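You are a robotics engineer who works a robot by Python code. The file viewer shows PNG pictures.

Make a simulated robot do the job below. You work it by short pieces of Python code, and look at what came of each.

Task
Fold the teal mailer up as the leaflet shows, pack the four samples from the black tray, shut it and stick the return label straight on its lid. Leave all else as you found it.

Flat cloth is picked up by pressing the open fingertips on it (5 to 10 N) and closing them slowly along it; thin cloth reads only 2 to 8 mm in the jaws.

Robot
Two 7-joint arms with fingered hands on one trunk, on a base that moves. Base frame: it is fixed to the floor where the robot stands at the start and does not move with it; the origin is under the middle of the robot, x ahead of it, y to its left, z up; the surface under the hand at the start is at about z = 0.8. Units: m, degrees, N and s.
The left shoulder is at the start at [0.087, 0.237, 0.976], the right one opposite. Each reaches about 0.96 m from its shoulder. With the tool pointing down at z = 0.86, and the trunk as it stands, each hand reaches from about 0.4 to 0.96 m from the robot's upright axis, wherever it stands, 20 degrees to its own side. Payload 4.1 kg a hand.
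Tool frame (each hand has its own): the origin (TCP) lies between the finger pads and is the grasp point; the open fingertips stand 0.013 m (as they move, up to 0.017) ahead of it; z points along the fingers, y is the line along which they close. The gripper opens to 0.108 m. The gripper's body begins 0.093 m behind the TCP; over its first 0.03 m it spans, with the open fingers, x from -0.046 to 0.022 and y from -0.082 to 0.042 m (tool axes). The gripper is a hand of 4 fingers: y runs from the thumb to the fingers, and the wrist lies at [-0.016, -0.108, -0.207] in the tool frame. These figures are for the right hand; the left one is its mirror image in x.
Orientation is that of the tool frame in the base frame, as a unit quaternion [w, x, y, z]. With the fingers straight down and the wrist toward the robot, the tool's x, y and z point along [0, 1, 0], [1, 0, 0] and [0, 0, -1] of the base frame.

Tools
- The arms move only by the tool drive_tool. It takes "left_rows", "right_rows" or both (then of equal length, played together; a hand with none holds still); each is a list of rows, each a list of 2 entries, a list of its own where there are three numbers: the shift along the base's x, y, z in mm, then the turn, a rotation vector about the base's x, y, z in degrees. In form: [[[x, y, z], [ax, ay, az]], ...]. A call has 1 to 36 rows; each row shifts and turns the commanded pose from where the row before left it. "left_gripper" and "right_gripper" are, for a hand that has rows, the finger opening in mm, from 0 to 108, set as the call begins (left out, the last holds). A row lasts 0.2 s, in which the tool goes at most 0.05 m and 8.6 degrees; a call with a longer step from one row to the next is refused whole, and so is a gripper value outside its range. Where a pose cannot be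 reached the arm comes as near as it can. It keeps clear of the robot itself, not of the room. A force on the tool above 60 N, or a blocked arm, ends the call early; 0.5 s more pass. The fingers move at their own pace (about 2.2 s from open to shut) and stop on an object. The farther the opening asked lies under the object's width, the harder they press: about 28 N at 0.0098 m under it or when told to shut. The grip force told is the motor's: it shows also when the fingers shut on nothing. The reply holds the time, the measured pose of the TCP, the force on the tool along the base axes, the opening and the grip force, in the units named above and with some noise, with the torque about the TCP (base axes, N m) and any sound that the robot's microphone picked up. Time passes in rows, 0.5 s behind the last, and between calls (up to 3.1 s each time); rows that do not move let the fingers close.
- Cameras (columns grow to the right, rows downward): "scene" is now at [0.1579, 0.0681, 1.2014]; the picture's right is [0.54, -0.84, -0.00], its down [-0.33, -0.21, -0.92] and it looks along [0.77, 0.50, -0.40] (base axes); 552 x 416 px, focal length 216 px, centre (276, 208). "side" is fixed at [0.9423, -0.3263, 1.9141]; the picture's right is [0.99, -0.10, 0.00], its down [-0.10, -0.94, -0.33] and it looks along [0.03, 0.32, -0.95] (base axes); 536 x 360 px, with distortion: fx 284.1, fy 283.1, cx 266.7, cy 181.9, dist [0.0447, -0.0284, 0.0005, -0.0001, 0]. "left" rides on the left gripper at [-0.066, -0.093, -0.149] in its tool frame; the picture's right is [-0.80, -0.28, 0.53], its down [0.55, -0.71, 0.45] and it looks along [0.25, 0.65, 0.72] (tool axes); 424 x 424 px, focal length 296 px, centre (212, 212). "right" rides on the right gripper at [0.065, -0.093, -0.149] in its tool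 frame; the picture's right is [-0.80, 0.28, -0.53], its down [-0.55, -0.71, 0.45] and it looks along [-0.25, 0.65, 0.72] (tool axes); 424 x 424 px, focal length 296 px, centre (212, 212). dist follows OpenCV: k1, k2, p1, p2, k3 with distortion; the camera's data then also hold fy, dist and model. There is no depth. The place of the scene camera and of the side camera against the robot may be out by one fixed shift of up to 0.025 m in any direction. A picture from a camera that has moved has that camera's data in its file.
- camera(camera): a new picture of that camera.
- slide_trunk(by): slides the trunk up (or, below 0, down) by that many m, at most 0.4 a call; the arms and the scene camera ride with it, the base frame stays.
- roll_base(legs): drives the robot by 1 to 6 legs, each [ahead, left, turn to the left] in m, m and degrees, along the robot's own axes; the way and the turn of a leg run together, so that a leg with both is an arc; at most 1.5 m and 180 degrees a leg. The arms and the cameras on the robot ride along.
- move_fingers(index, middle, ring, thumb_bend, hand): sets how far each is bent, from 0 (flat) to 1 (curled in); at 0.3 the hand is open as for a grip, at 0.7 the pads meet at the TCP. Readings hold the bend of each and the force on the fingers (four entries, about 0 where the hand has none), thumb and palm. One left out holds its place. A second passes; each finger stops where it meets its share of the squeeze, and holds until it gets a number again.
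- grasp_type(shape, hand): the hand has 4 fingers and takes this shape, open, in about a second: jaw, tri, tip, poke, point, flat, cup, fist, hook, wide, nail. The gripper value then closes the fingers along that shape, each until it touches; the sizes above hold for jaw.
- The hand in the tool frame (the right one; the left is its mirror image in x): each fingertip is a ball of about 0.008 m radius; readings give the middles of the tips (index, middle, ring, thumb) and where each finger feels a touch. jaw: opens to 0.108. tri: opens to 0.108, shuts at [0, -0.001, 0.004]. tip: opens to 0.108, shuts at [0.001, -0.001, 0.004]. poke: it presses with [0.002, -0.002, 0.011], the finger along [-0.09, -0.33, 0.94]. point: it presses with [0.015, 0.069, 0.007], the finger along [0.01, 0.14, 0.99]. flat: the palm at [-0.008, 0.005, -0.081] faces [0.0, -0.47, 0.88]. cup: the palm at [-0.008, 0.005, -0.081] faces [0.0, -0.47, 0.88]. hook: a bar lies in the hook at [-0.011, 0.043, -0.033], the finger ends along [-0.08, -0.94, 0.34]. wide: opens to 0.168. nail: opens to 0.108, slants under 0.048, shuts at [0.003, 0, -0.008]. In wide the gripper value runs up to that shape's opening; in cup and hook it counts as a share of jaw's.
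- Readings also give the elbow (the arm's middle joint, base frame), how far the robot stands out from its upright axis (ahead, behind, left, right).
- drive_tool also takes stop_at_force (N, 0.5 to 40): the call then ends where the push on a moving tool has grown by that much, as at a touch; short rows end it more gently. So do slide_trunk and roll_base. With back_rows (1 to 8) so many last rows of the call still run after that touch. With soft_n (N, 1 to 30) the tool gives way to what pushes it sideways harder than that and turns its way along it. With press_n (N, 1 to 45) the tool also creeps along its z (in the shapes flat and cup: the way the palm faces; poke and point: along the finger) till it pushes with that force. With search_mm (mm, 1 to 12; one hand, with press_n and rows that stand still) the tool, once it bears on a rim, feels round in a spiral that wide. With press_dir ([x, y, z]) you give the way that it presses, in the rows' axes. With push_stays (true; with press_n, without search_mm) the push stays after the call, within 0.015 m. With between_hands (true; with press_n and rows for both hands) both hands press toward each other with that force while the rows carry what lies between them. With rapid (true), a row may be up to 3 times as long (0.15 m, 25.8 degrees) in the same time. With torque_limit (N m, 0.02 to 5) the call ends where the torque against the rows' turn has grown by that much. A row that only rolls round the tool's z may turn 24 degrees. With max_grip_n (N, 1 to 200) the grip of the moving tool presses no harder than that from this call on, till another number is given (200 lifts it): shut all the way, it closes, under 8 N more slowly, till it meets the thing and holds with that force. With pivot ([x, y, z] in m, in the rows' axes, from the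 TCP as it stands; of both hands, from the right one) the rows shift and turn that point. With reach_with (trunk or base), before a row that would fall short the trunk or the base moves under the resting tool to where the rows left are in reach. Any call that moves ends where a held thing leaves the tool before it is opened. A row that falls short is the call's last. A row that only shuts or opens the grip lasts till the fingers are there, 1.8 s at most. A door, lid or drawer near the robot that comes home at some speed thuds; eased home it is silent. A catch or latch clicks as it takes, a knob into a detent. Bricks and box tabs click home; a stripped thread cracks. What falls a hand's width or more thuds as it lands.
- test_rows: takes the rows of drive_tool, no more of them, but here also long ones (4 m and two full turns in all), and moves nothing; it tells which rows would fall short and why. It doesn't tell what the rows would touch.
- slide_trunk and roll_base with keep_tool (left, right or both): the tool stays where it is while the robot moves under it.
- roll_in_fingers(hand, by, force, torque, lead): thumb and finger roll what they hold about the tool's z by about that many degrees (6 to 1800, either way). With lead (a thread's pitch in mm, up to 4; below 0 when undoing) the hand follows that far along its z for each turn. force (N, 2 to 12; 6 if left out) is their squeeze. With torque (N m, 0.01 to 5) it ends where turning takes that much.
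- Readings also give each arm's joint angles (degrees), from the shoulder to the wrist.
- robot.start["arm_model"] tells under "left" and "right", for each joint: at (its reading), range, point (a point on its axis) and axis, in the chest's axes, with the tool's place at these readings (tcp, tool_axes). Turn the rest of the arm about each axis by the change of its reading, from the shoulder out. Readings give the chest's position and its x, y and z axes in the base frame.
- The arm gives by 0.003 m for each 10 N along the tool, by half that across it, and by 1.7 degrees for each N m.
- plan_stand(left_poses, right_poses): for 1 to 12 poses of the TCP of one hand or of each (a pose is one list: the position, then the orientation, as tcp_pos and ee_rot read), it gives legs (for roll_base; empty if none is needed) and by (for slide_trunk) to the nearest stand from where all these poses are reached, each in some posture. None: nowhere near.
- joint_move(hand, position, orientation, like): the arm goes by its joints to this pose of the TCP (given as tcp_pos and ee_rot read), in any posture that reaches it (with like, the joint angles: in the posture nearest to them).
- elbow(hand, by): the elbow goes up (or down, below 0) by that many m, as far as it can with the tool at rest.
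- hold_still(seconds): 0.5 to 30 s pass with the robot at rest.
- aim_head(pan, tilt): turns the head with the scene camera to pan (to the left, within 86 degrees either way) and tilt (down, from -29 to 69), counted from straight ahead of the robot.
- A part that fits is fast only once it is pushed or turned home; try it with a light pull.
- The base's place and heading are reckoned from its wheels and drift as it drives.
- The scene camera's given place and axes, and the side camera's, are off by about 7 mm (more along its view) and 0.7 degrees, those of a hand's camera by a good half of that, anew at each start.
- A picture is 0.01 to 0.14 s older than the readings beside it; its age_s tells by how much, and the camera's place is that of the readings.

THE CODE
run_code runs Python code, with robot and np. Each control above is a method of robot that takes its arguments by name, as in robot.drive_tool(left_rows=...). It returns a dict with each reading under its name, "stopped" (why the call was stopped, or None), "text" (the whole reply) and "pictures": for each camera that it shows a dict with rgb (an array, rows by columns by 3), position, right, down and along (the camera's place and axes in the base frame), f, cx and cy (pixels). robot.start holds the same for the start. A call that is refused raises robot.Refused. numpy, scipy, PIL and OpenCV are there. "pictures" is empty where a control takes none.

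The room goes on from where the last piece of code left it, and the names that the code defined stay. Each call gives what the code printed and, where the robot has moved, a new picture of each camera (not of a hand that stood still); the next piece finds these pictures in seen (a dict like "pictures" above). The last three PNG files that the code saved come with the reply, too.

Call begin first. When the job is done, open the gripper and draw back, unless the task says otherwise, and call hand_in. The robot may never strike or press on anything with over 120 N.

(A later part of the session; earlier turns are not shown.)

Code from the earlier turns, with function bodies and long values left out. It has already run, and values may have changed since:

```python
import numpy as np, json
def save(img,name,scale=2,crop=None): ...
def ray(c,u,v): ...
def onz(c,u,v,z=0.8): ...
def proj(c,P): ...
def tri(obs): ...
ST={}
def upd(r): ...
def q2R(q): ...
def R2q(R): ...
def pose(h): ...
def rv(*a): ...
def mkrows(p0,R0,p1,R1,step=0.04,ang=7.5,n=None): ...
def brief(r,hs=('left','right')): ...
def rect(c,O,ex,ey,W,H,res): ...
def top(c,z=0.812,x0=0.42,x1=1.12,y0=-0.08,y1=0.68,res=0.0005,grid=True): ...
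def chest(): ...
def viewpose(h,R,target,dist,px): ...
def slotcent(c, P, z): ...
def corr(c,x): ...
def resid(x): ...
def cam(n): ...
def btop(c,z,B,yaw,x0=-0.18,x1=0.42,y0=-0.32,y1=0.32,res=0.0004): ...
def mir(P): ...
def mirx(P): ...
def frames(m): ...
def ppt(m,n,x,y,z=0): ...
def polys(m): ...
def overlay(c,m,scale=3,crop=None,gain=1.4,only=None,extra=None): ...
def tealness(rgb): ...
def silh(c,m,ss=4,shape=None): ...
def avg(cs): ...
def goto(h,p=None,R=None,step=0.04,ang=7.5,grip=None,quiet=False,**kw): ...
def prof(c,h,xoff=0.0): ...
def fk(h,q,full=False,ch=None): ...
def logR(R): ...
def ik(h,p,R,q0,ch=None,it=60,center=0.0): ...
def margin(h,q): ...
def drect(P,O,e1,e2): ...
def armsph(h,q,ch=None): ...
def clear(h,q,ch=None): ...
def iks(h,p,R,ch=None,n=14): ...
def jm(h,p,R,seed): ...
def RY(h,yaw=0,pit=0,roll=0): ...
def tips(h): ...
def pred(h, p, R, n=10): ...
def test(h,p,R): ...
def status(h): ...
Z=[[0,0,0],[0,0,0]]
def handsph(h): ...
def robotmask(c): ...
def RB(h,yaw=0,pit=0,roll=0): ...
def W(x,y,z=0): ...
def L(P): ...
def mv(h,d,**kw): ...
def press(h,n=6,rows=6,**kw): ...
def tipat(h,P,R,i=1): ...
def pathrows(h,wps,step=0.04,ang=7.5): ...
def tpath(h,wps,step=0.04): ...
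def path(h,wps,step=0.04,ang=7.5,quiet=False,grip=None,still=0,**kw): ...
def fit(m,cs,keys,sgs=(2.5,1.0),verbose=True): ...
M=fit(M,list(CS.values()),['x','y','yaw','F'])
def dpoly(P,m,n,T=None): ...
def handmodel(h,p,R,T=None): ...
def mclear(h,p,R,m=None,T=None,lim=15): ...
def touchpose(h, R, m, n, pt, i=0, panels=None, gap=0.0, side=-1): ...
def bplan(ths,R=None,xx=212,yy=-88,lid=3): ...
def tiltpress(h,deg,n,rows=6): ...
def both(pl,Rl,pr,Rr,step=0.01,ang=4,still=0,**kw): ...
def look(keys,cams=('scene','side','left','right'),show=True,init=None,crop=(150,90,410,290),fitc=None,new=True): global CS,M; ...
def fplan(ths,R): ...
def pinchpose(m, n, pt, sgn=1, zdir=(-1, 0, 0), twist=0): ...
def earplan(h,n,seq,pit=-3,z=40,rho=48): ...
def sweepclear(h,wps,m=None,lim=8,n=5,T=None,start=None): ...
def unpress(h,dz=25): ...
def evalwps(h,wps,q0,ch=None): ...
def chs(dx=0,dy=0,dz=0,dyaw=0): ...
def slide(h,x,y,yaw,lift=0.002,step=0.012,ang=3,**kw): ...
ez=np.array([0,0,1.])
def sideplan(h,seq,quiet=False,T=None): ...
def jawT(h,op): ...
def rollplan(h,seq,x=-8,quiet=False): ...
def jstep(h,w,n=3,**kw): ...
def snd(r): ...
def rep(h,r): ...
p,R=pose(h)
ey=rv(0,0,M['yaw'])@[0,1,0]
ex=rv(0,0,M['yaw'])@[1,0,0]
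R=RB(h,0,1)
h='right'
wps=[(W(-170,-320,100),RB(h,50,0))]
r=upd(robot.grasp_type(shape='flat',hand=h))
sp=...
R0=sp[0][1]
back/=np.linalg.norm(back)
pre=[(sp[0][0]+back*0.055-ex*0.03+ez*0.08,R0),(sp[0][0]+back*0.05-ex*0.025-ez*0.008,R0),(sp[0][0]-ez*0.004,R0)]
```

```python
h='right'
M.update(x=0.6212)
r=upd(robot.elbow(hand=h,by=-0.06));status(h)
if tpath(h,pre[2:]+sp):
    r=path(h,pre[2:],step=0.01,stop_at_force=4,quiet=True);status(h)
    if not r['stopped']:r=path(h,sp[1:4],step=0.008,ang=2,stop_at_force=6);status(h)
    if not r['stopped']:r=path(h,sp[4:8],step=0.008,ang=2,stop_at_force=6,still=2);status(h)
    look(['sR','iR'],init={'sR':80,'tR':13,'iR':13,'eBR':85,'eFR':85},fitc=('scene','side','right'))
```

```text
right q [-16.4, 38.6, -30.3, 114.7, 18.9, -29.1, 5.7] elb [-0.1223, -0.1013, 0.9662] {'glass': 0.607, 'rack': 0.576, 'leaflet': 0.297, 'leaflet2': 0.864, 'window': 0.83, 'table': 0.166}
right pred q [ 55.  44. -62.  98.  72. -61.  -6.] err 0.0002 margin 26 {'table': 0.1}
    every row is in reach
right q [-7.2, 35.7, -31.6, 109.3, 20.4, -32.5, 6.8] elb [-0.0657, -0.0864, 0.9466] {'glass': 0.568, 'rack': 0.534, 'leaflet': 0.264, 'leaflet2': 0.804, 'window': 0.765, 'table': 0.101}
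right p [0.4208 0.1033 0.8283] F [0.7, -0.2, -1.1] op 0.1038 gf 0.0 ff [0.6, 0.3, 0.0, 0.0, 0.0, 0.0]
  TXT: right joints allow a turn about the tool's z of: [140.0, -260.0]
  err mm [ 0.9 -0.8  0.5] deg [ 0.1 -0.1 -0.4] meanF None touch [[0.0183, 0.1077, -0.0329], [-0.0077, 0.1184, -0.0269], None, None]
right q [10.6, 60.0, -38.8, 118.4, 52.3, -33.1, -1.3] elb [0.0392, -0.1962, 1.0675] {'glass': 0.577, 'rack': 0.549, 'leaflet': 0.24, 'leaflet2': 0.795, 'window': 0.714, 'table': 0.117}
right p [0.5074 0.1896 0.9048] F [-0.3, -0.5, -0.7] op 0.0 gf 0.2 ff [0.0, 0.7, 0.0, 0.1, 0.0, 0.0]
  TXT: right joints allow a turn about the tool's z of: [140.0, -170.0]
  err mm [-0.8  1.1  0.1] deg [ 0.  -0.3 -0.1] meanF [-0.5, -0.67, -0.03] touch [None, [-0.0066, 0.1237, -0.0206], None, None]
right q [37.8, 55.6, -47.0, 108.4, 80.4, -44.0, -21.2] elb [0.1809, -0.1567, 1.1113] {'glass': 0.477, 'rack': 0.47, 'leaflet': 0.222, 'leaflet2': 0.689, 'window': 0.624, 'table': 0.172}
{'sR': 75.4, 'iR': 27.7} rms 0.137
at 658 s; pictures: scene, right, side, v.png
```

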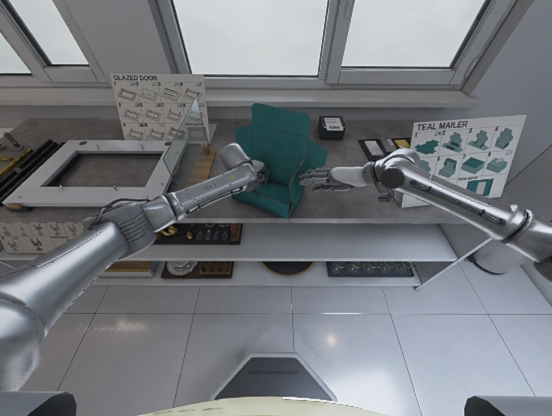

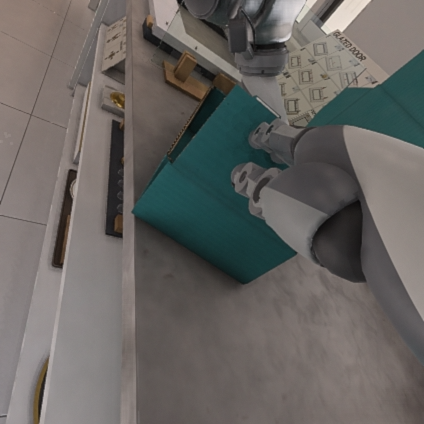

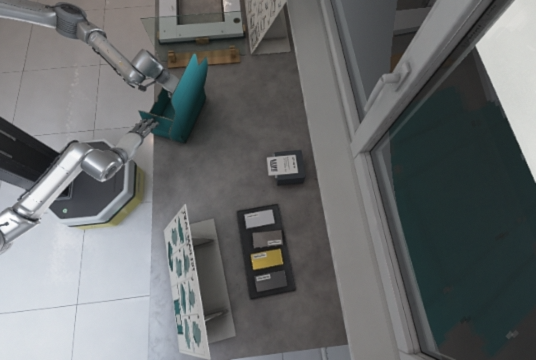

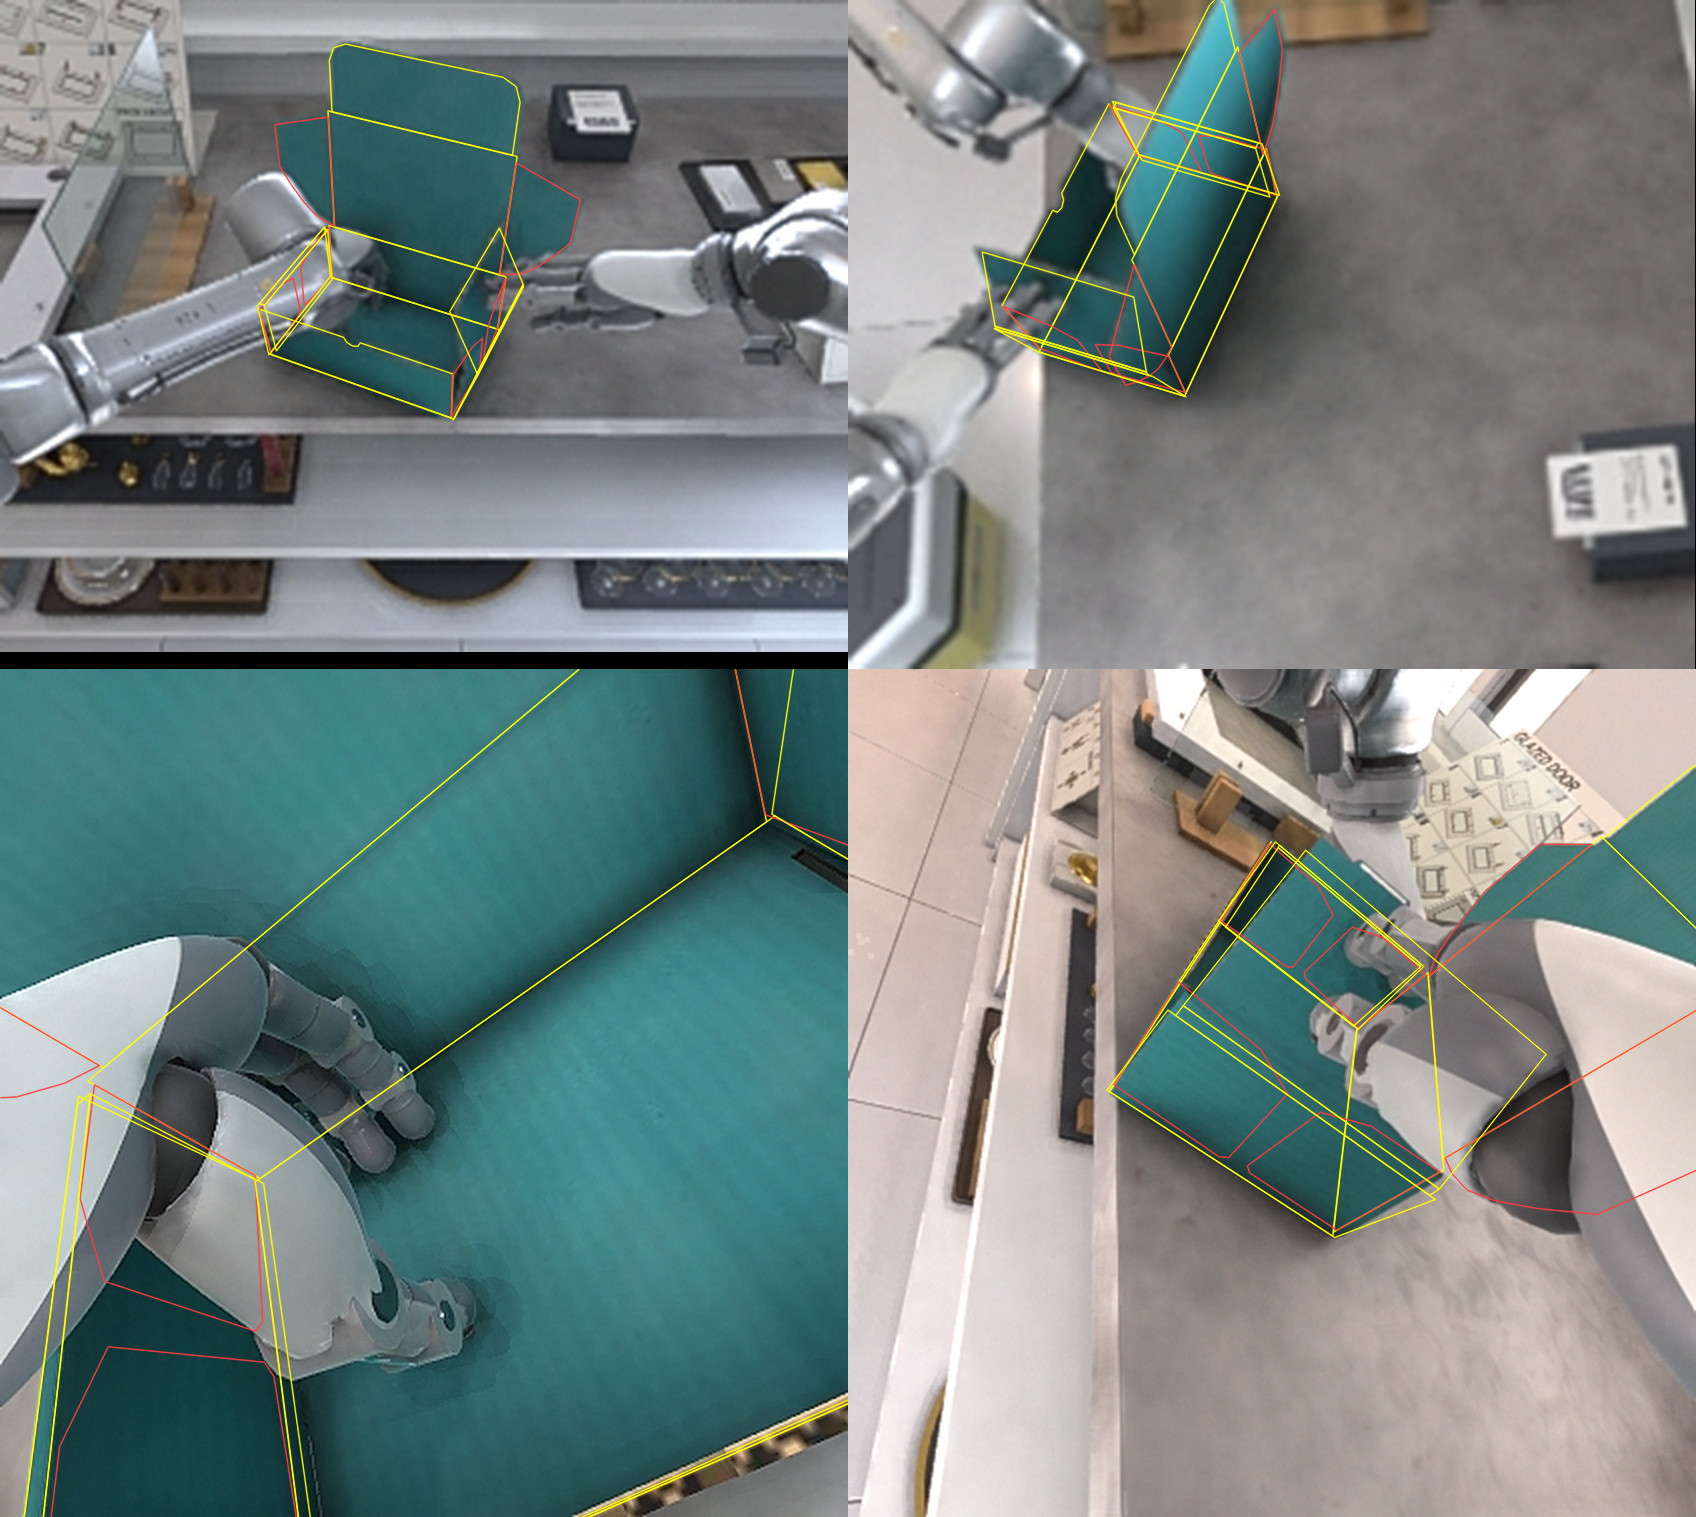

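```python
h='right'
r=path(h,sp[8:12],step=0.006,ang=2,stop_at_force=6,still=1)
assert not r['stopped']
back=[sp[10],sp[9],sp[8],sp[7],sp[6],sp[5],(sp[5][0]-ey*0.03-ex*0.03,RB(h,75,-12))]
path(h,back,step=0.015,ang=4,quiet=True);status(h)
look(['sR','iR'],init={'sR':65,'tR':22,'iR':25},fitc=('scene','side','right'),show=False)
rp=rollplan(h,[(60,45,56,('free',-36,84)),(70,52,56,('free',-38,84)),(80,60,56,('free',-40,84)),(88,72,56,('free',-41,84)),(89,88,56,('th',133,41)),(89,105,56,('th',133,39)),(89.5,120,57,('th',132.5,37)),(89.5,135,58,('th',132,34)),(90,150,58,('th',131.5,30)),(90,165,59,('th',131,27)),(90,180,59,('th',130,24))])
r=upd(robot.grasp_type(shape='jaw',hand=h))
wps=[(rp[0][0]-ey*0.015-ex*0.01,rp[0][1])]
if tpath(h,wps+[w[:2] for w in rp]):
    path(h,wps,step=0.015,ang=4,grip=84,still=2,max_grip_n=14,quiet=True);status(h)
    r=path(h,[w[:2] for w in rp[:4]],step=0.007,ang=2,stop_at_force=6)
    if not r['stopped']:
        for w in rp[4:6]:r=jstep(h,w)
look(None,init={'sR':89,'tR':52.5,'iR':52.5,'eBR':90,'eFR':90})
```

```text
right p [0.5315 0.2418 0.8896] F [0.3, 0.3, 2.1] op 0.0 gf 0.1 ff [0.1, 1.7, 0.0, 0.1, 0.0, 0.0]
  TXT: right joints allow a turn about the tool's z of: [170.0, -160.0]
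  err mm [-0.   0.5  0.5] deg [0.6 0.2 0. ] meanF None touch [None, [-0.0123, 0.1153, -0.013], None, None]
right q [18.9, 64.2, -40.2, 122.1, 58.8, -38.0, 0.3] elb [0.0764, -0.2037, 1.1058] {'glass': 0.559, 'rack': 0.545, 'leaflet': 0.256, 'leaflet2': 0.784, 'window': 0.696, 'table': 0.164}
{'sR': 63.9, 'iR': 32.0} rms 0.146
60 45 f [  -8. -157.  135.] th [  -3. -238.   78.] pit -36 op 84 {'iR': ('Mt', 0)}
70 52 f [  -8. -126.  137.] th [  -3. -205.   77.] pit -38 op 84 {'iR': ('Mt', 0)}
80 60 f [ -8. -96. 131.] th [  -3. -173.   68.] pit -40 op 84 {'iR': ('Mt', 0)}
88 72 f [ -8. -70. 117.] th [  -3. -146.   52.] pit -41 op 84 {'iR': ('Mt', 0)}
89 88 f [ -8. -62. 100.] th [  -4. -134.   42.] pit -40 op 77 {'sR': ('Tt', 3), 'iR': ('Mt', 0)}
89 105 f [ -8. -60.  83.] th [  -4. -134.   40.] pit -31 op 69 {'sR': ('Tt', 3), 'iR': ('It', 0)}
89.5 120 f [ -8. -61.  67.] th [  -5. -133.   38.] pit -23 op 61 {'eFR': ('Tt', 6), 'sR': ('Tt', 3), 'iR': ('It', 0)}
89.5 135 f [ -8. -67.  52.] th [  -6. -132.   35.] pit -15 op 51 {'eFR': ('Tt', 5), 'sR': ('Tt', 2), 'iR': ('It', 0)}
90 150 f [ -8. -77.  40.] th [  -7. -132.   31.] pit -10 op 40 {'eFR': ('Tt', 5), 'sR': ('Tt', 2), 'iR': ('It', 0)}
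90 165 f [ -8. -90.  30.] th [  -8. -131.   28.] pit -4 op 26 {'eFR': ('Tt', 4), 'sR': ('Tt', 1), 'iR': ('It', 0)}
90 180 f [  -8. -104.   24.] th [  -9. -130.   25.] pit -1 op 10 {'eFR': ('Tt', 3), 'eBR': ('Rt', 4), 'sR': ('Tt', 0), 'iR': ('It', 0)}
right pred q [ 58.  39. -73.  85.  77. -39. -12.] err 0.0002 margin 27 {'table': 0.09}
    every row is in reach
right q [27.4, 51.2, -34.1, 101.0, 110.3, -34.7, -56.4] elb [0.1433, -0.147, 1.0621] {'glass': 0.501, 'rack': 0.489, 'leaflet': 0.179, 'leaflet2': 0.706, 'window': 0.627, 'table': 0.16}
right p [0.5684 0.2925 0.884 ] F [0.1, -0.6, 0.1] op 0.0841 gf 0.0 ff [0.0, 0.6, 0.1, 0.1, 0.0, 0.1]
  TXT: right joints allow a turn about the tool's z of: [10.0, -160.0]
  err mm [-0.4 -0.6 -3.6] deg [-0.2  0.1 -0.2] meanF None touch [None, [-0.0117, 0.0502, 0.0134], None, None]
op 77 -> 0.0769 f [ -8. -60. 105.] th [  -3. -133.   44.] F [-0.3, -0.8, 1.2] ff [0.0, 1.1, 0.0, 0.0, 0.0, 0.0] gf 0.1  []
op 69 -> 0.0695 f [-10. -59.  84.] th [  -5. -133.   40.] F [0.2, 1.5, 1.5] ff [0.4, 1.2, 0.0, 0.1, 0.0, 0.1] gf 0.1  []
at 676 s; pictures: scene, right, side, v.png
```

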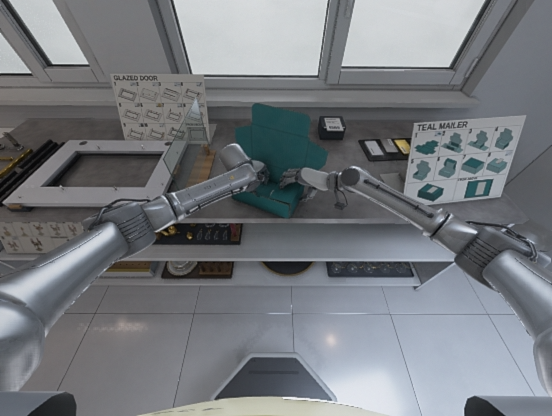

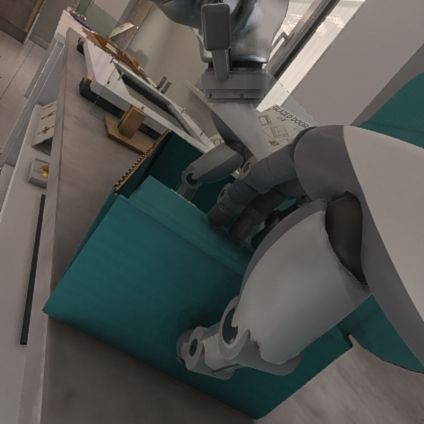

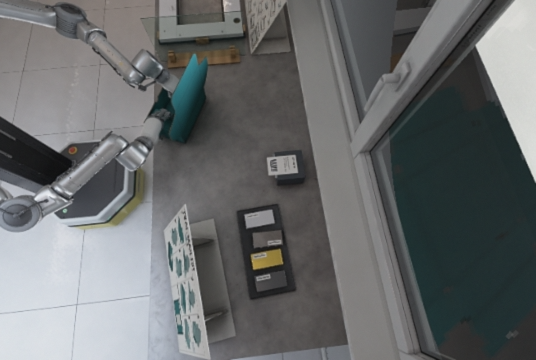

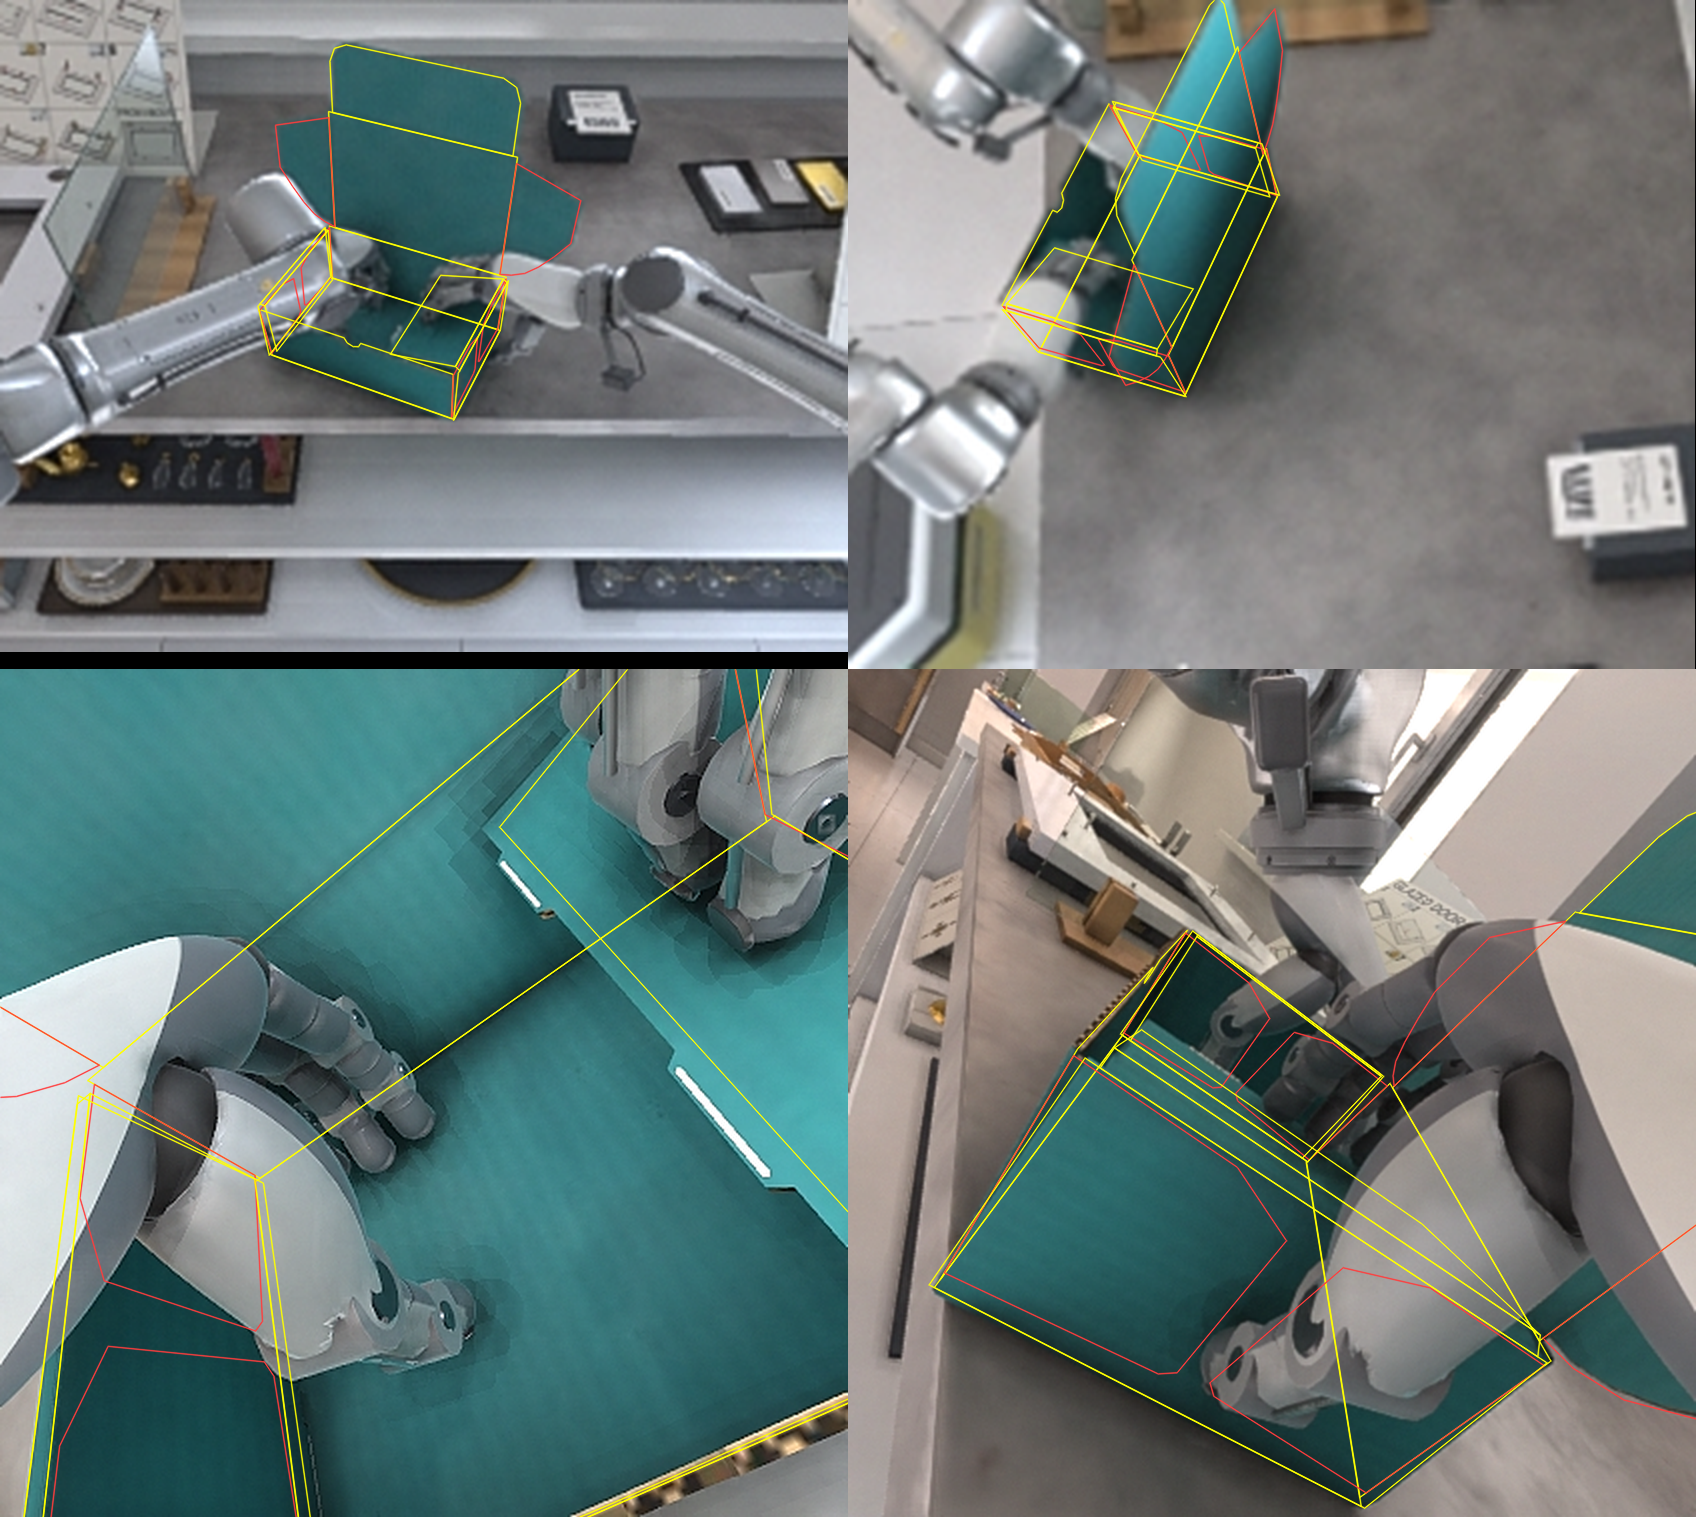

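```python
h='right'
for w in rp[6:11]:
    r=jstep(h,w,n=4,max_grip_n=14)
    if r['stopped'] or np.linalg.norm(r[h+'_contact_force'])>10:break
else:
    r=upd(robot.drive_tool(right_rows=[Z]*6,right_gripper=0,max_grip_n=28));rep(h,r)
    r=upd(robot.hold_still(seconds=0.5));rep(h,r)
    t=tips(h)
    if abs(L((t[0]+t[1])/2)[1]-L(t[3])[1])<26.5:
        r=upd(robot.drive_tool(right_rows=[Z]*4,right_gripper=40));rep(h,r)
look(None,init={'sR':90,'tR':90,'iR':90})
```

```text
op 61 -> 0.062 f [ -6. -60.  67.] th [  -2. -133.   38.] F [0.2, 1.3, 1.3] ff [0.7, 1.2, 0.0, 0.0, 0.0, 0.0] gf 0.1  []
op 51 -> 0.0484 f [ -7. -68.  52.] th [  -7. -128.   37.] F [1.9, 1.1, 2.2] ff [1.8, 0.7, 0.1, 0.0, 2.5, 0.1] gf 3.1  []
op 40 -> 0.0369 f [ -8. -81.  39.] th [  -8. -128.   33.] F [0.1, -1.8, 4.5] ff [1.6, 0.7, 0.0, 0.1, 3.1, 0.0] gf 3.1  []
op 26 -> 0.0279 f [ -8. -90.  33.] th [  -8. -126.   31.] F [-1.5, -1.0, 6.6] ff [4.3, 1.8, 0.0, 0.0, 8.2, 0.0] gf 9.3  []
op 10 -> 0.0264 f [ -9. -91.  31.] th [  -9. -128.   31.] F [2.9, 5.0, 12.7] ff [9.2, 6.2, 1.5, 0.0, 8.1, 0.0] gf 13.9  []
at 683 s; pictures: scene, right, side, v.png
```

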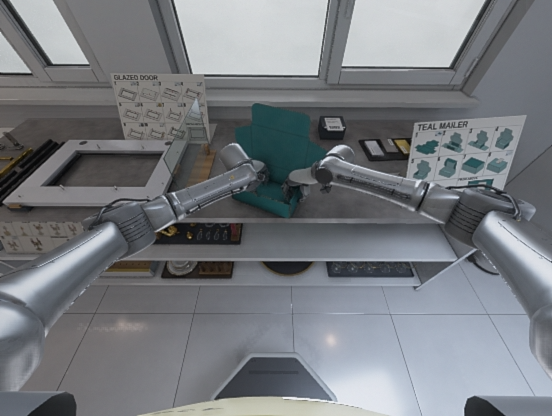

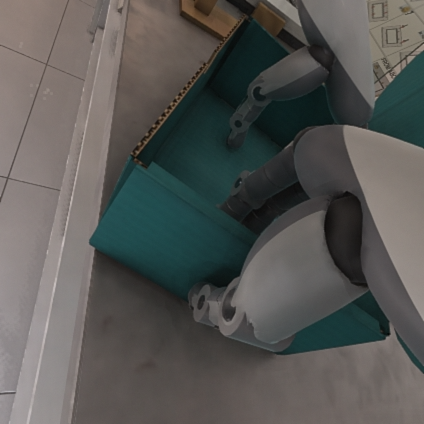

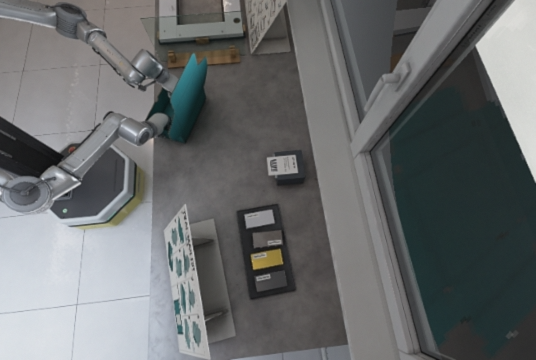

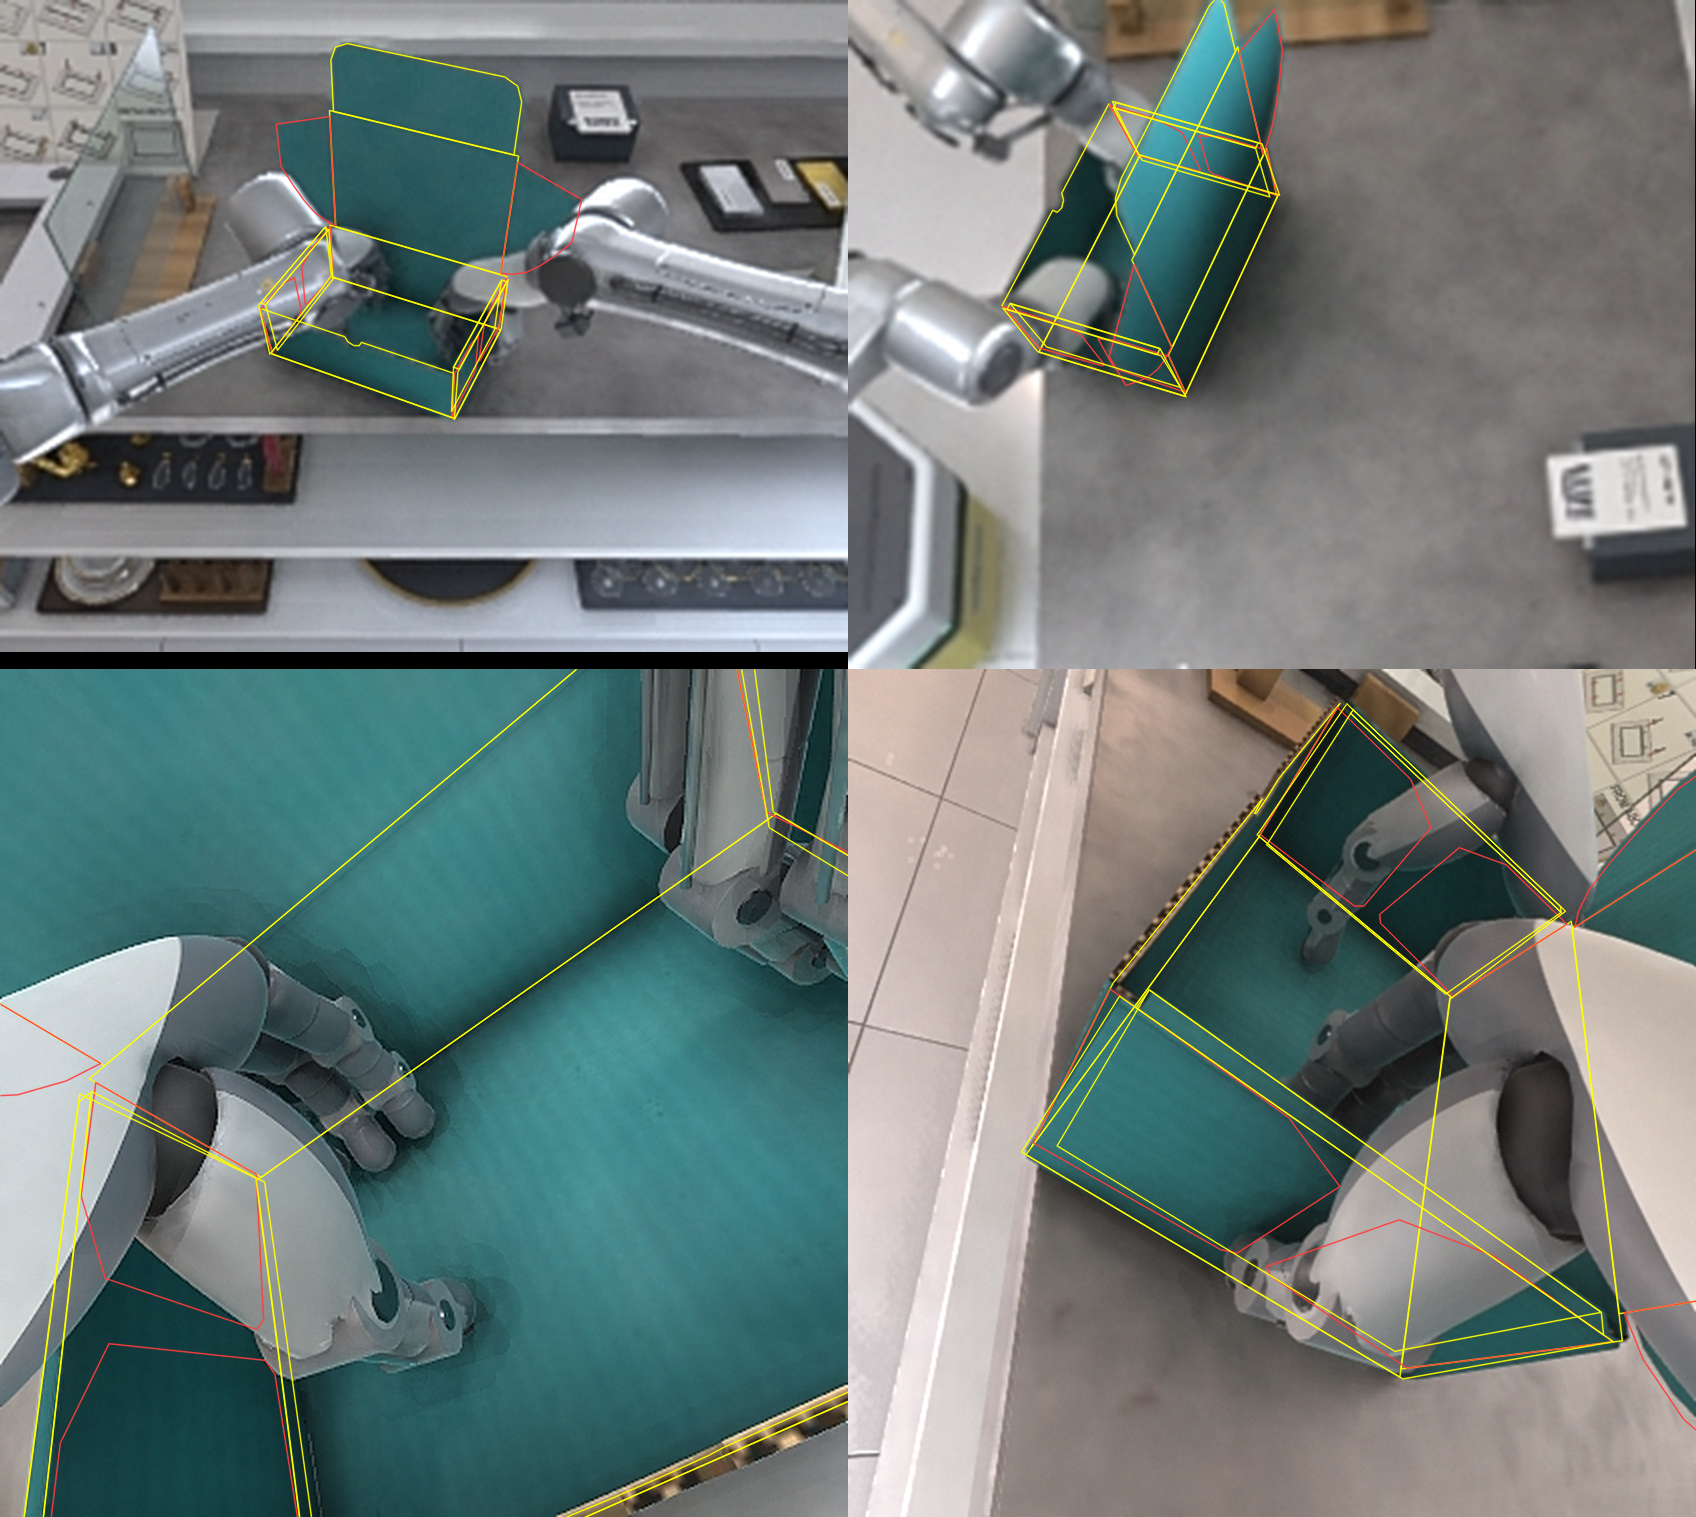

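```python
h='right'
d=(ez*2+ey*2).tolist()
r=upd(robot.drive_tool(right_rows=[[d,[0,0,0]]]*2+[Z]*2,right_gripper=31,max_grip_n=28));rep(h,r)
R=RB(h,90,0)
r=path(h,[(W(-8,-112.5,25),R)],step=0.004,ang=2,still=2,quiet=True);rep(h,r)
r=upd(robot.drive_tool(right_rows=[[(ez*0.4-ey*0.5).tolist(),[0,0,0]]]*5+[Z]*2,right_gripper=0));rep(h,r)
t=tips(h)
if abs(L((t[0]+t[1])/2)[1]-L(t[3])[1])<26.5:
    r=upd(robot.drive_tool(right_rows=[Z]*4,right_gripper=40));rep(h,r)
look(None)
```

```text
op 0.0323 f [ -9. -89.  27.] th [  -9. -130.   29.] F [0.49, 1.71, 2.01] ff [1.3, 1.0, 0.1, 0.1, 0.1, 0.0] gf 0.0 []
op 0.0295 f [ -9. -88.  21.] th [  -8. -137.   21.] F [1.15, 2.93, 2.76] ff [1.3, 2.0, 0.0, 0.1, 0.1, 0.1] gf 0.1 []
op 0.0144 f [  -9. -106.   21.] th [ -11. -126.   23.] F [-2.85, -4.24, -2.03] ff [10.1, 4.6, 1.5, 0.0, 20.9, 0.1] gf 27.6 ['heard: click, click']
op 0.0415 f [ -9. -92.  20.] th [  -8. -149.   20.] F [-0.33, -0.55, 0.4] ff [0.0, 0.0, 0.1, 0.1, 0.1, 0.1] gf 0.0 ['heard: click, click']
at 691 s; pictures: scene, right, side, v.png
```

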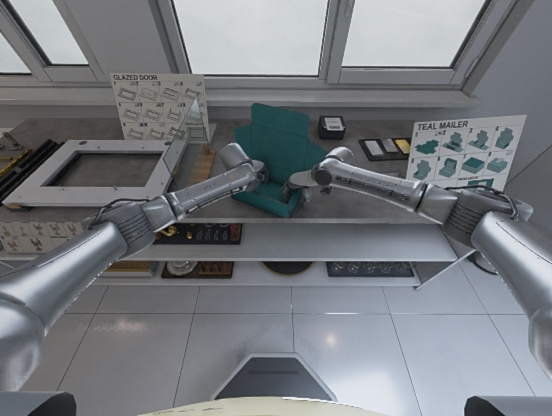

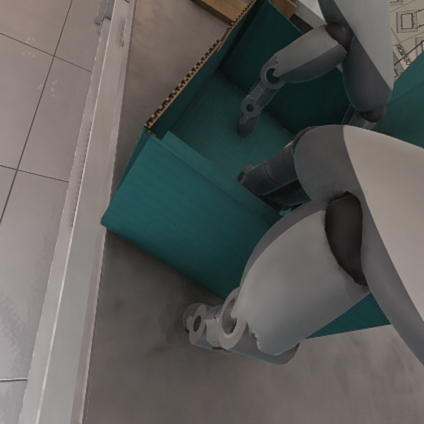

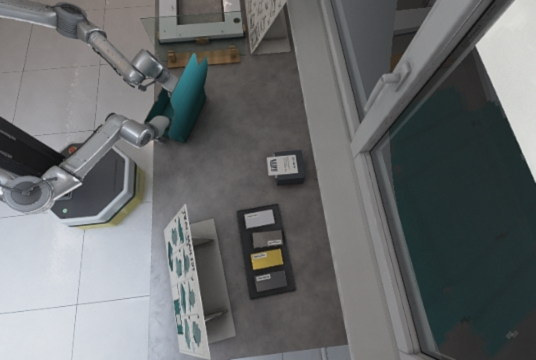

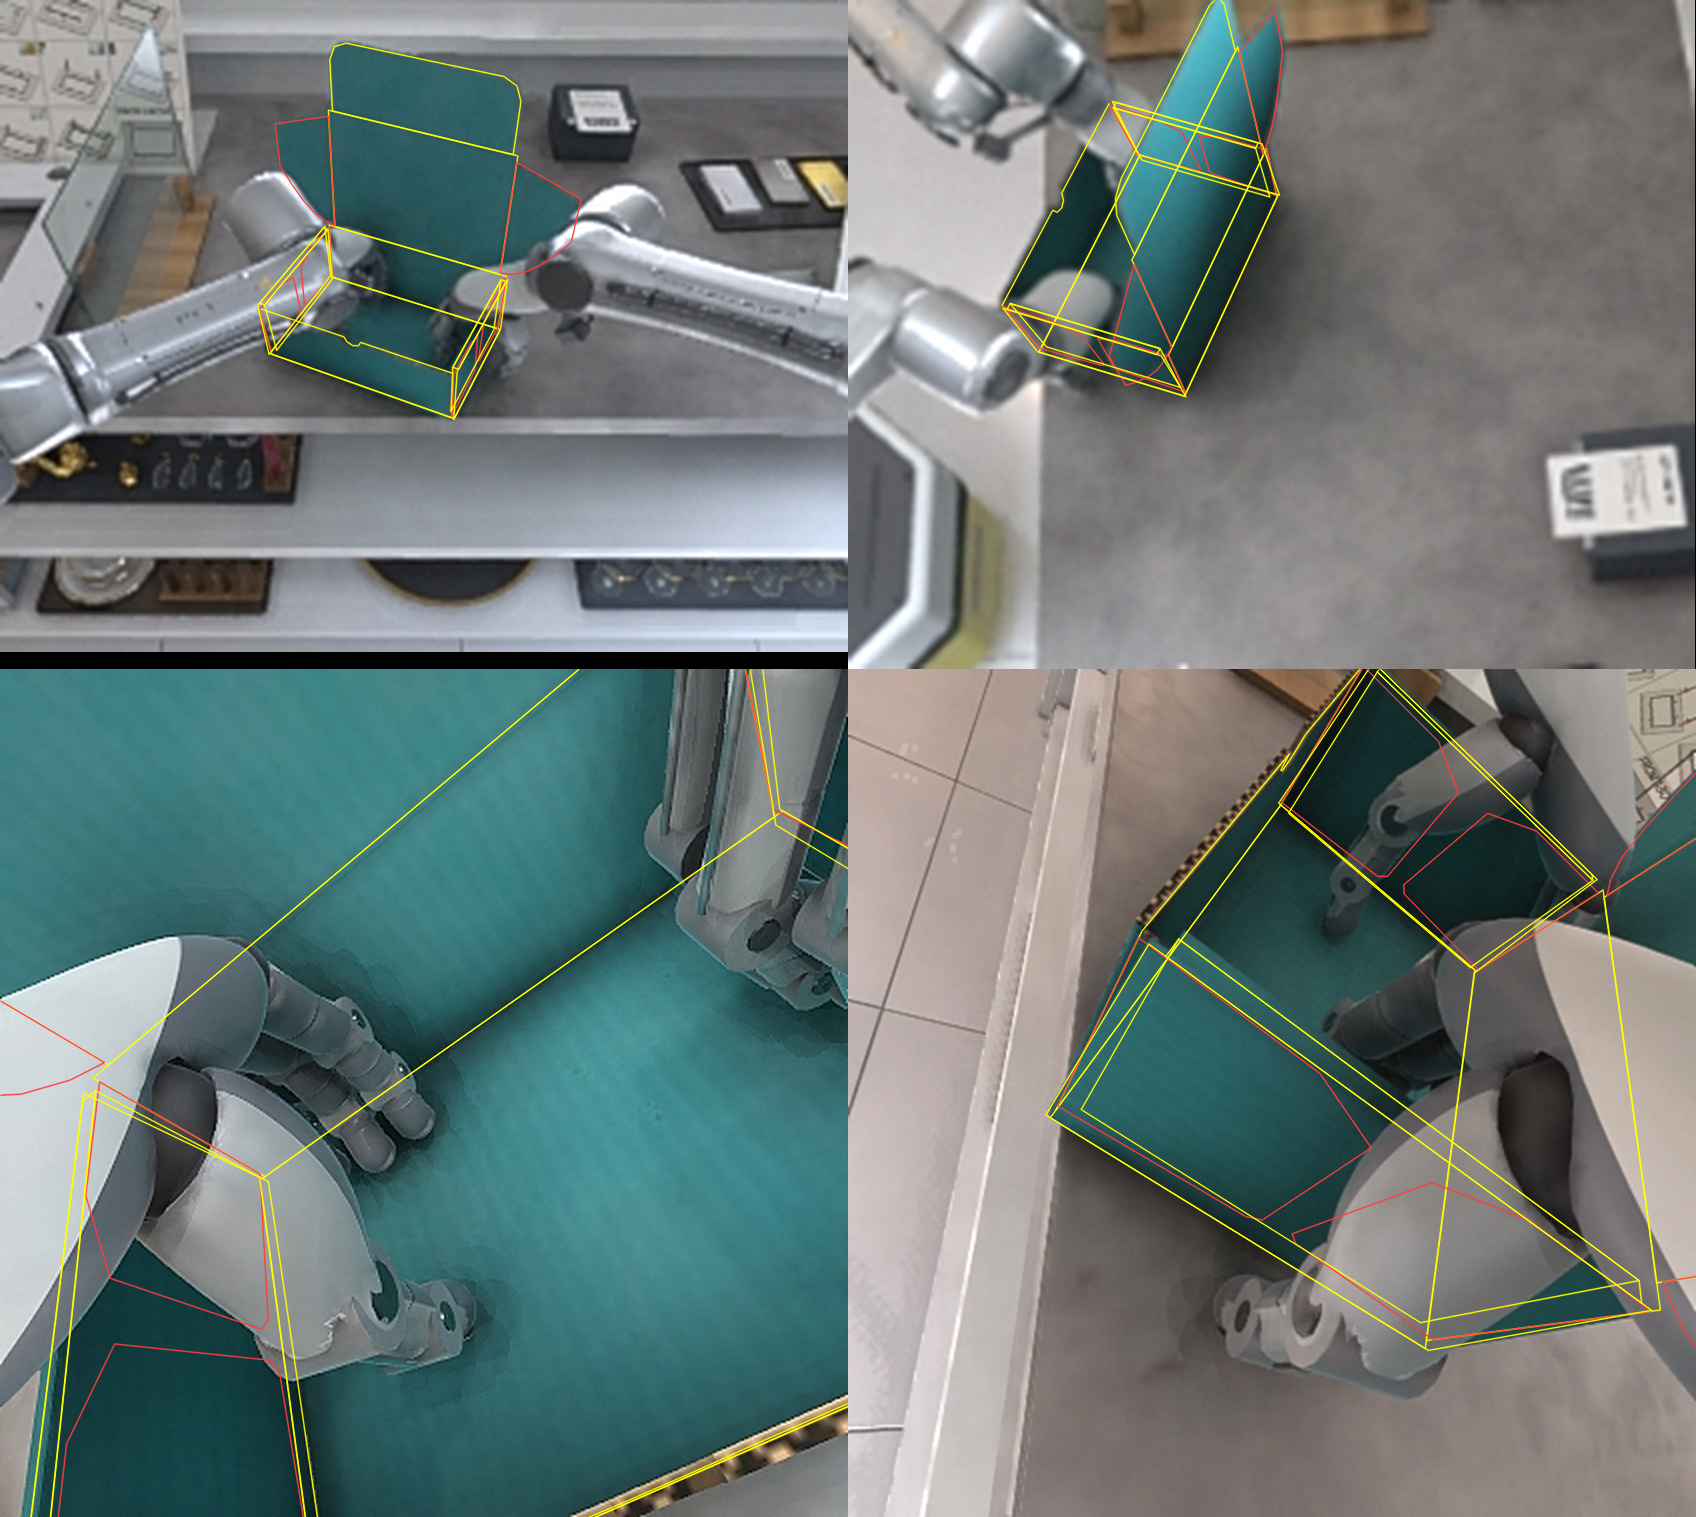

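```python
h='right'
p,R=pose(h)
wps=[(p+ez*0.10,R),(W(-60,-200,180),RB(h,45,0))]
sweepclear(h,wps);tpath(h,wps)
path(h,wps,step=0.025,quiet=True);status(h)
h='left'
unpress(h,30)
R=RB(h,0,1)
wps=[(W(-5,30,60),R),(W(-15,-10,120),RB(h,10,0))]
sweepclear(h,wps);tpath(h,wps)
path(h,wps,step=0.025,quiet=True)
look(['x','y','yaw','B','lid'],fitc=('scene','side'))
save(np.clip(CS['left']['rgb']*1.6,0,255),'a.png',2.5)
save(np.clip(CS['side']['rgb']*1.3,0,255),'b.png',6,crop=(150,135,330,345))
```

```text
sweep [{}, {}]
right pred q [ 49.  52. -58. 125.  38. -75.  59.] err 0.0001 margin 19 {'table': 0.118}
    every row is in reach
right q [48.2, 50.8, -56.7, 125.2, 37.1, -76.5, 58.0] elb [0.2345, -0.1174, 1.1271] {'glass': 0.432, 'rack': 0.463, 'leaflet': 0.343, 'leaflet2': 0.687, 'window': 0.632, 'table': 0.246}
sweep [{'B': ('Md', 4), 'lid': ('Md', 4)}, {}]
left pred q [ 53.  29. -55.  91.  41. -64.  32.] err 0.0 margin 49 {'glass': 0.112, 'table': 0.121}
    every row is in reach
{'x': 0.621, 'y': 0.392, 'yaw': -24.5, 'B': 85.5, 'lid': -0.2} rms 0.176
at 697 s; pictures: scene, right, left, side, v.png, a.png, b.png
```

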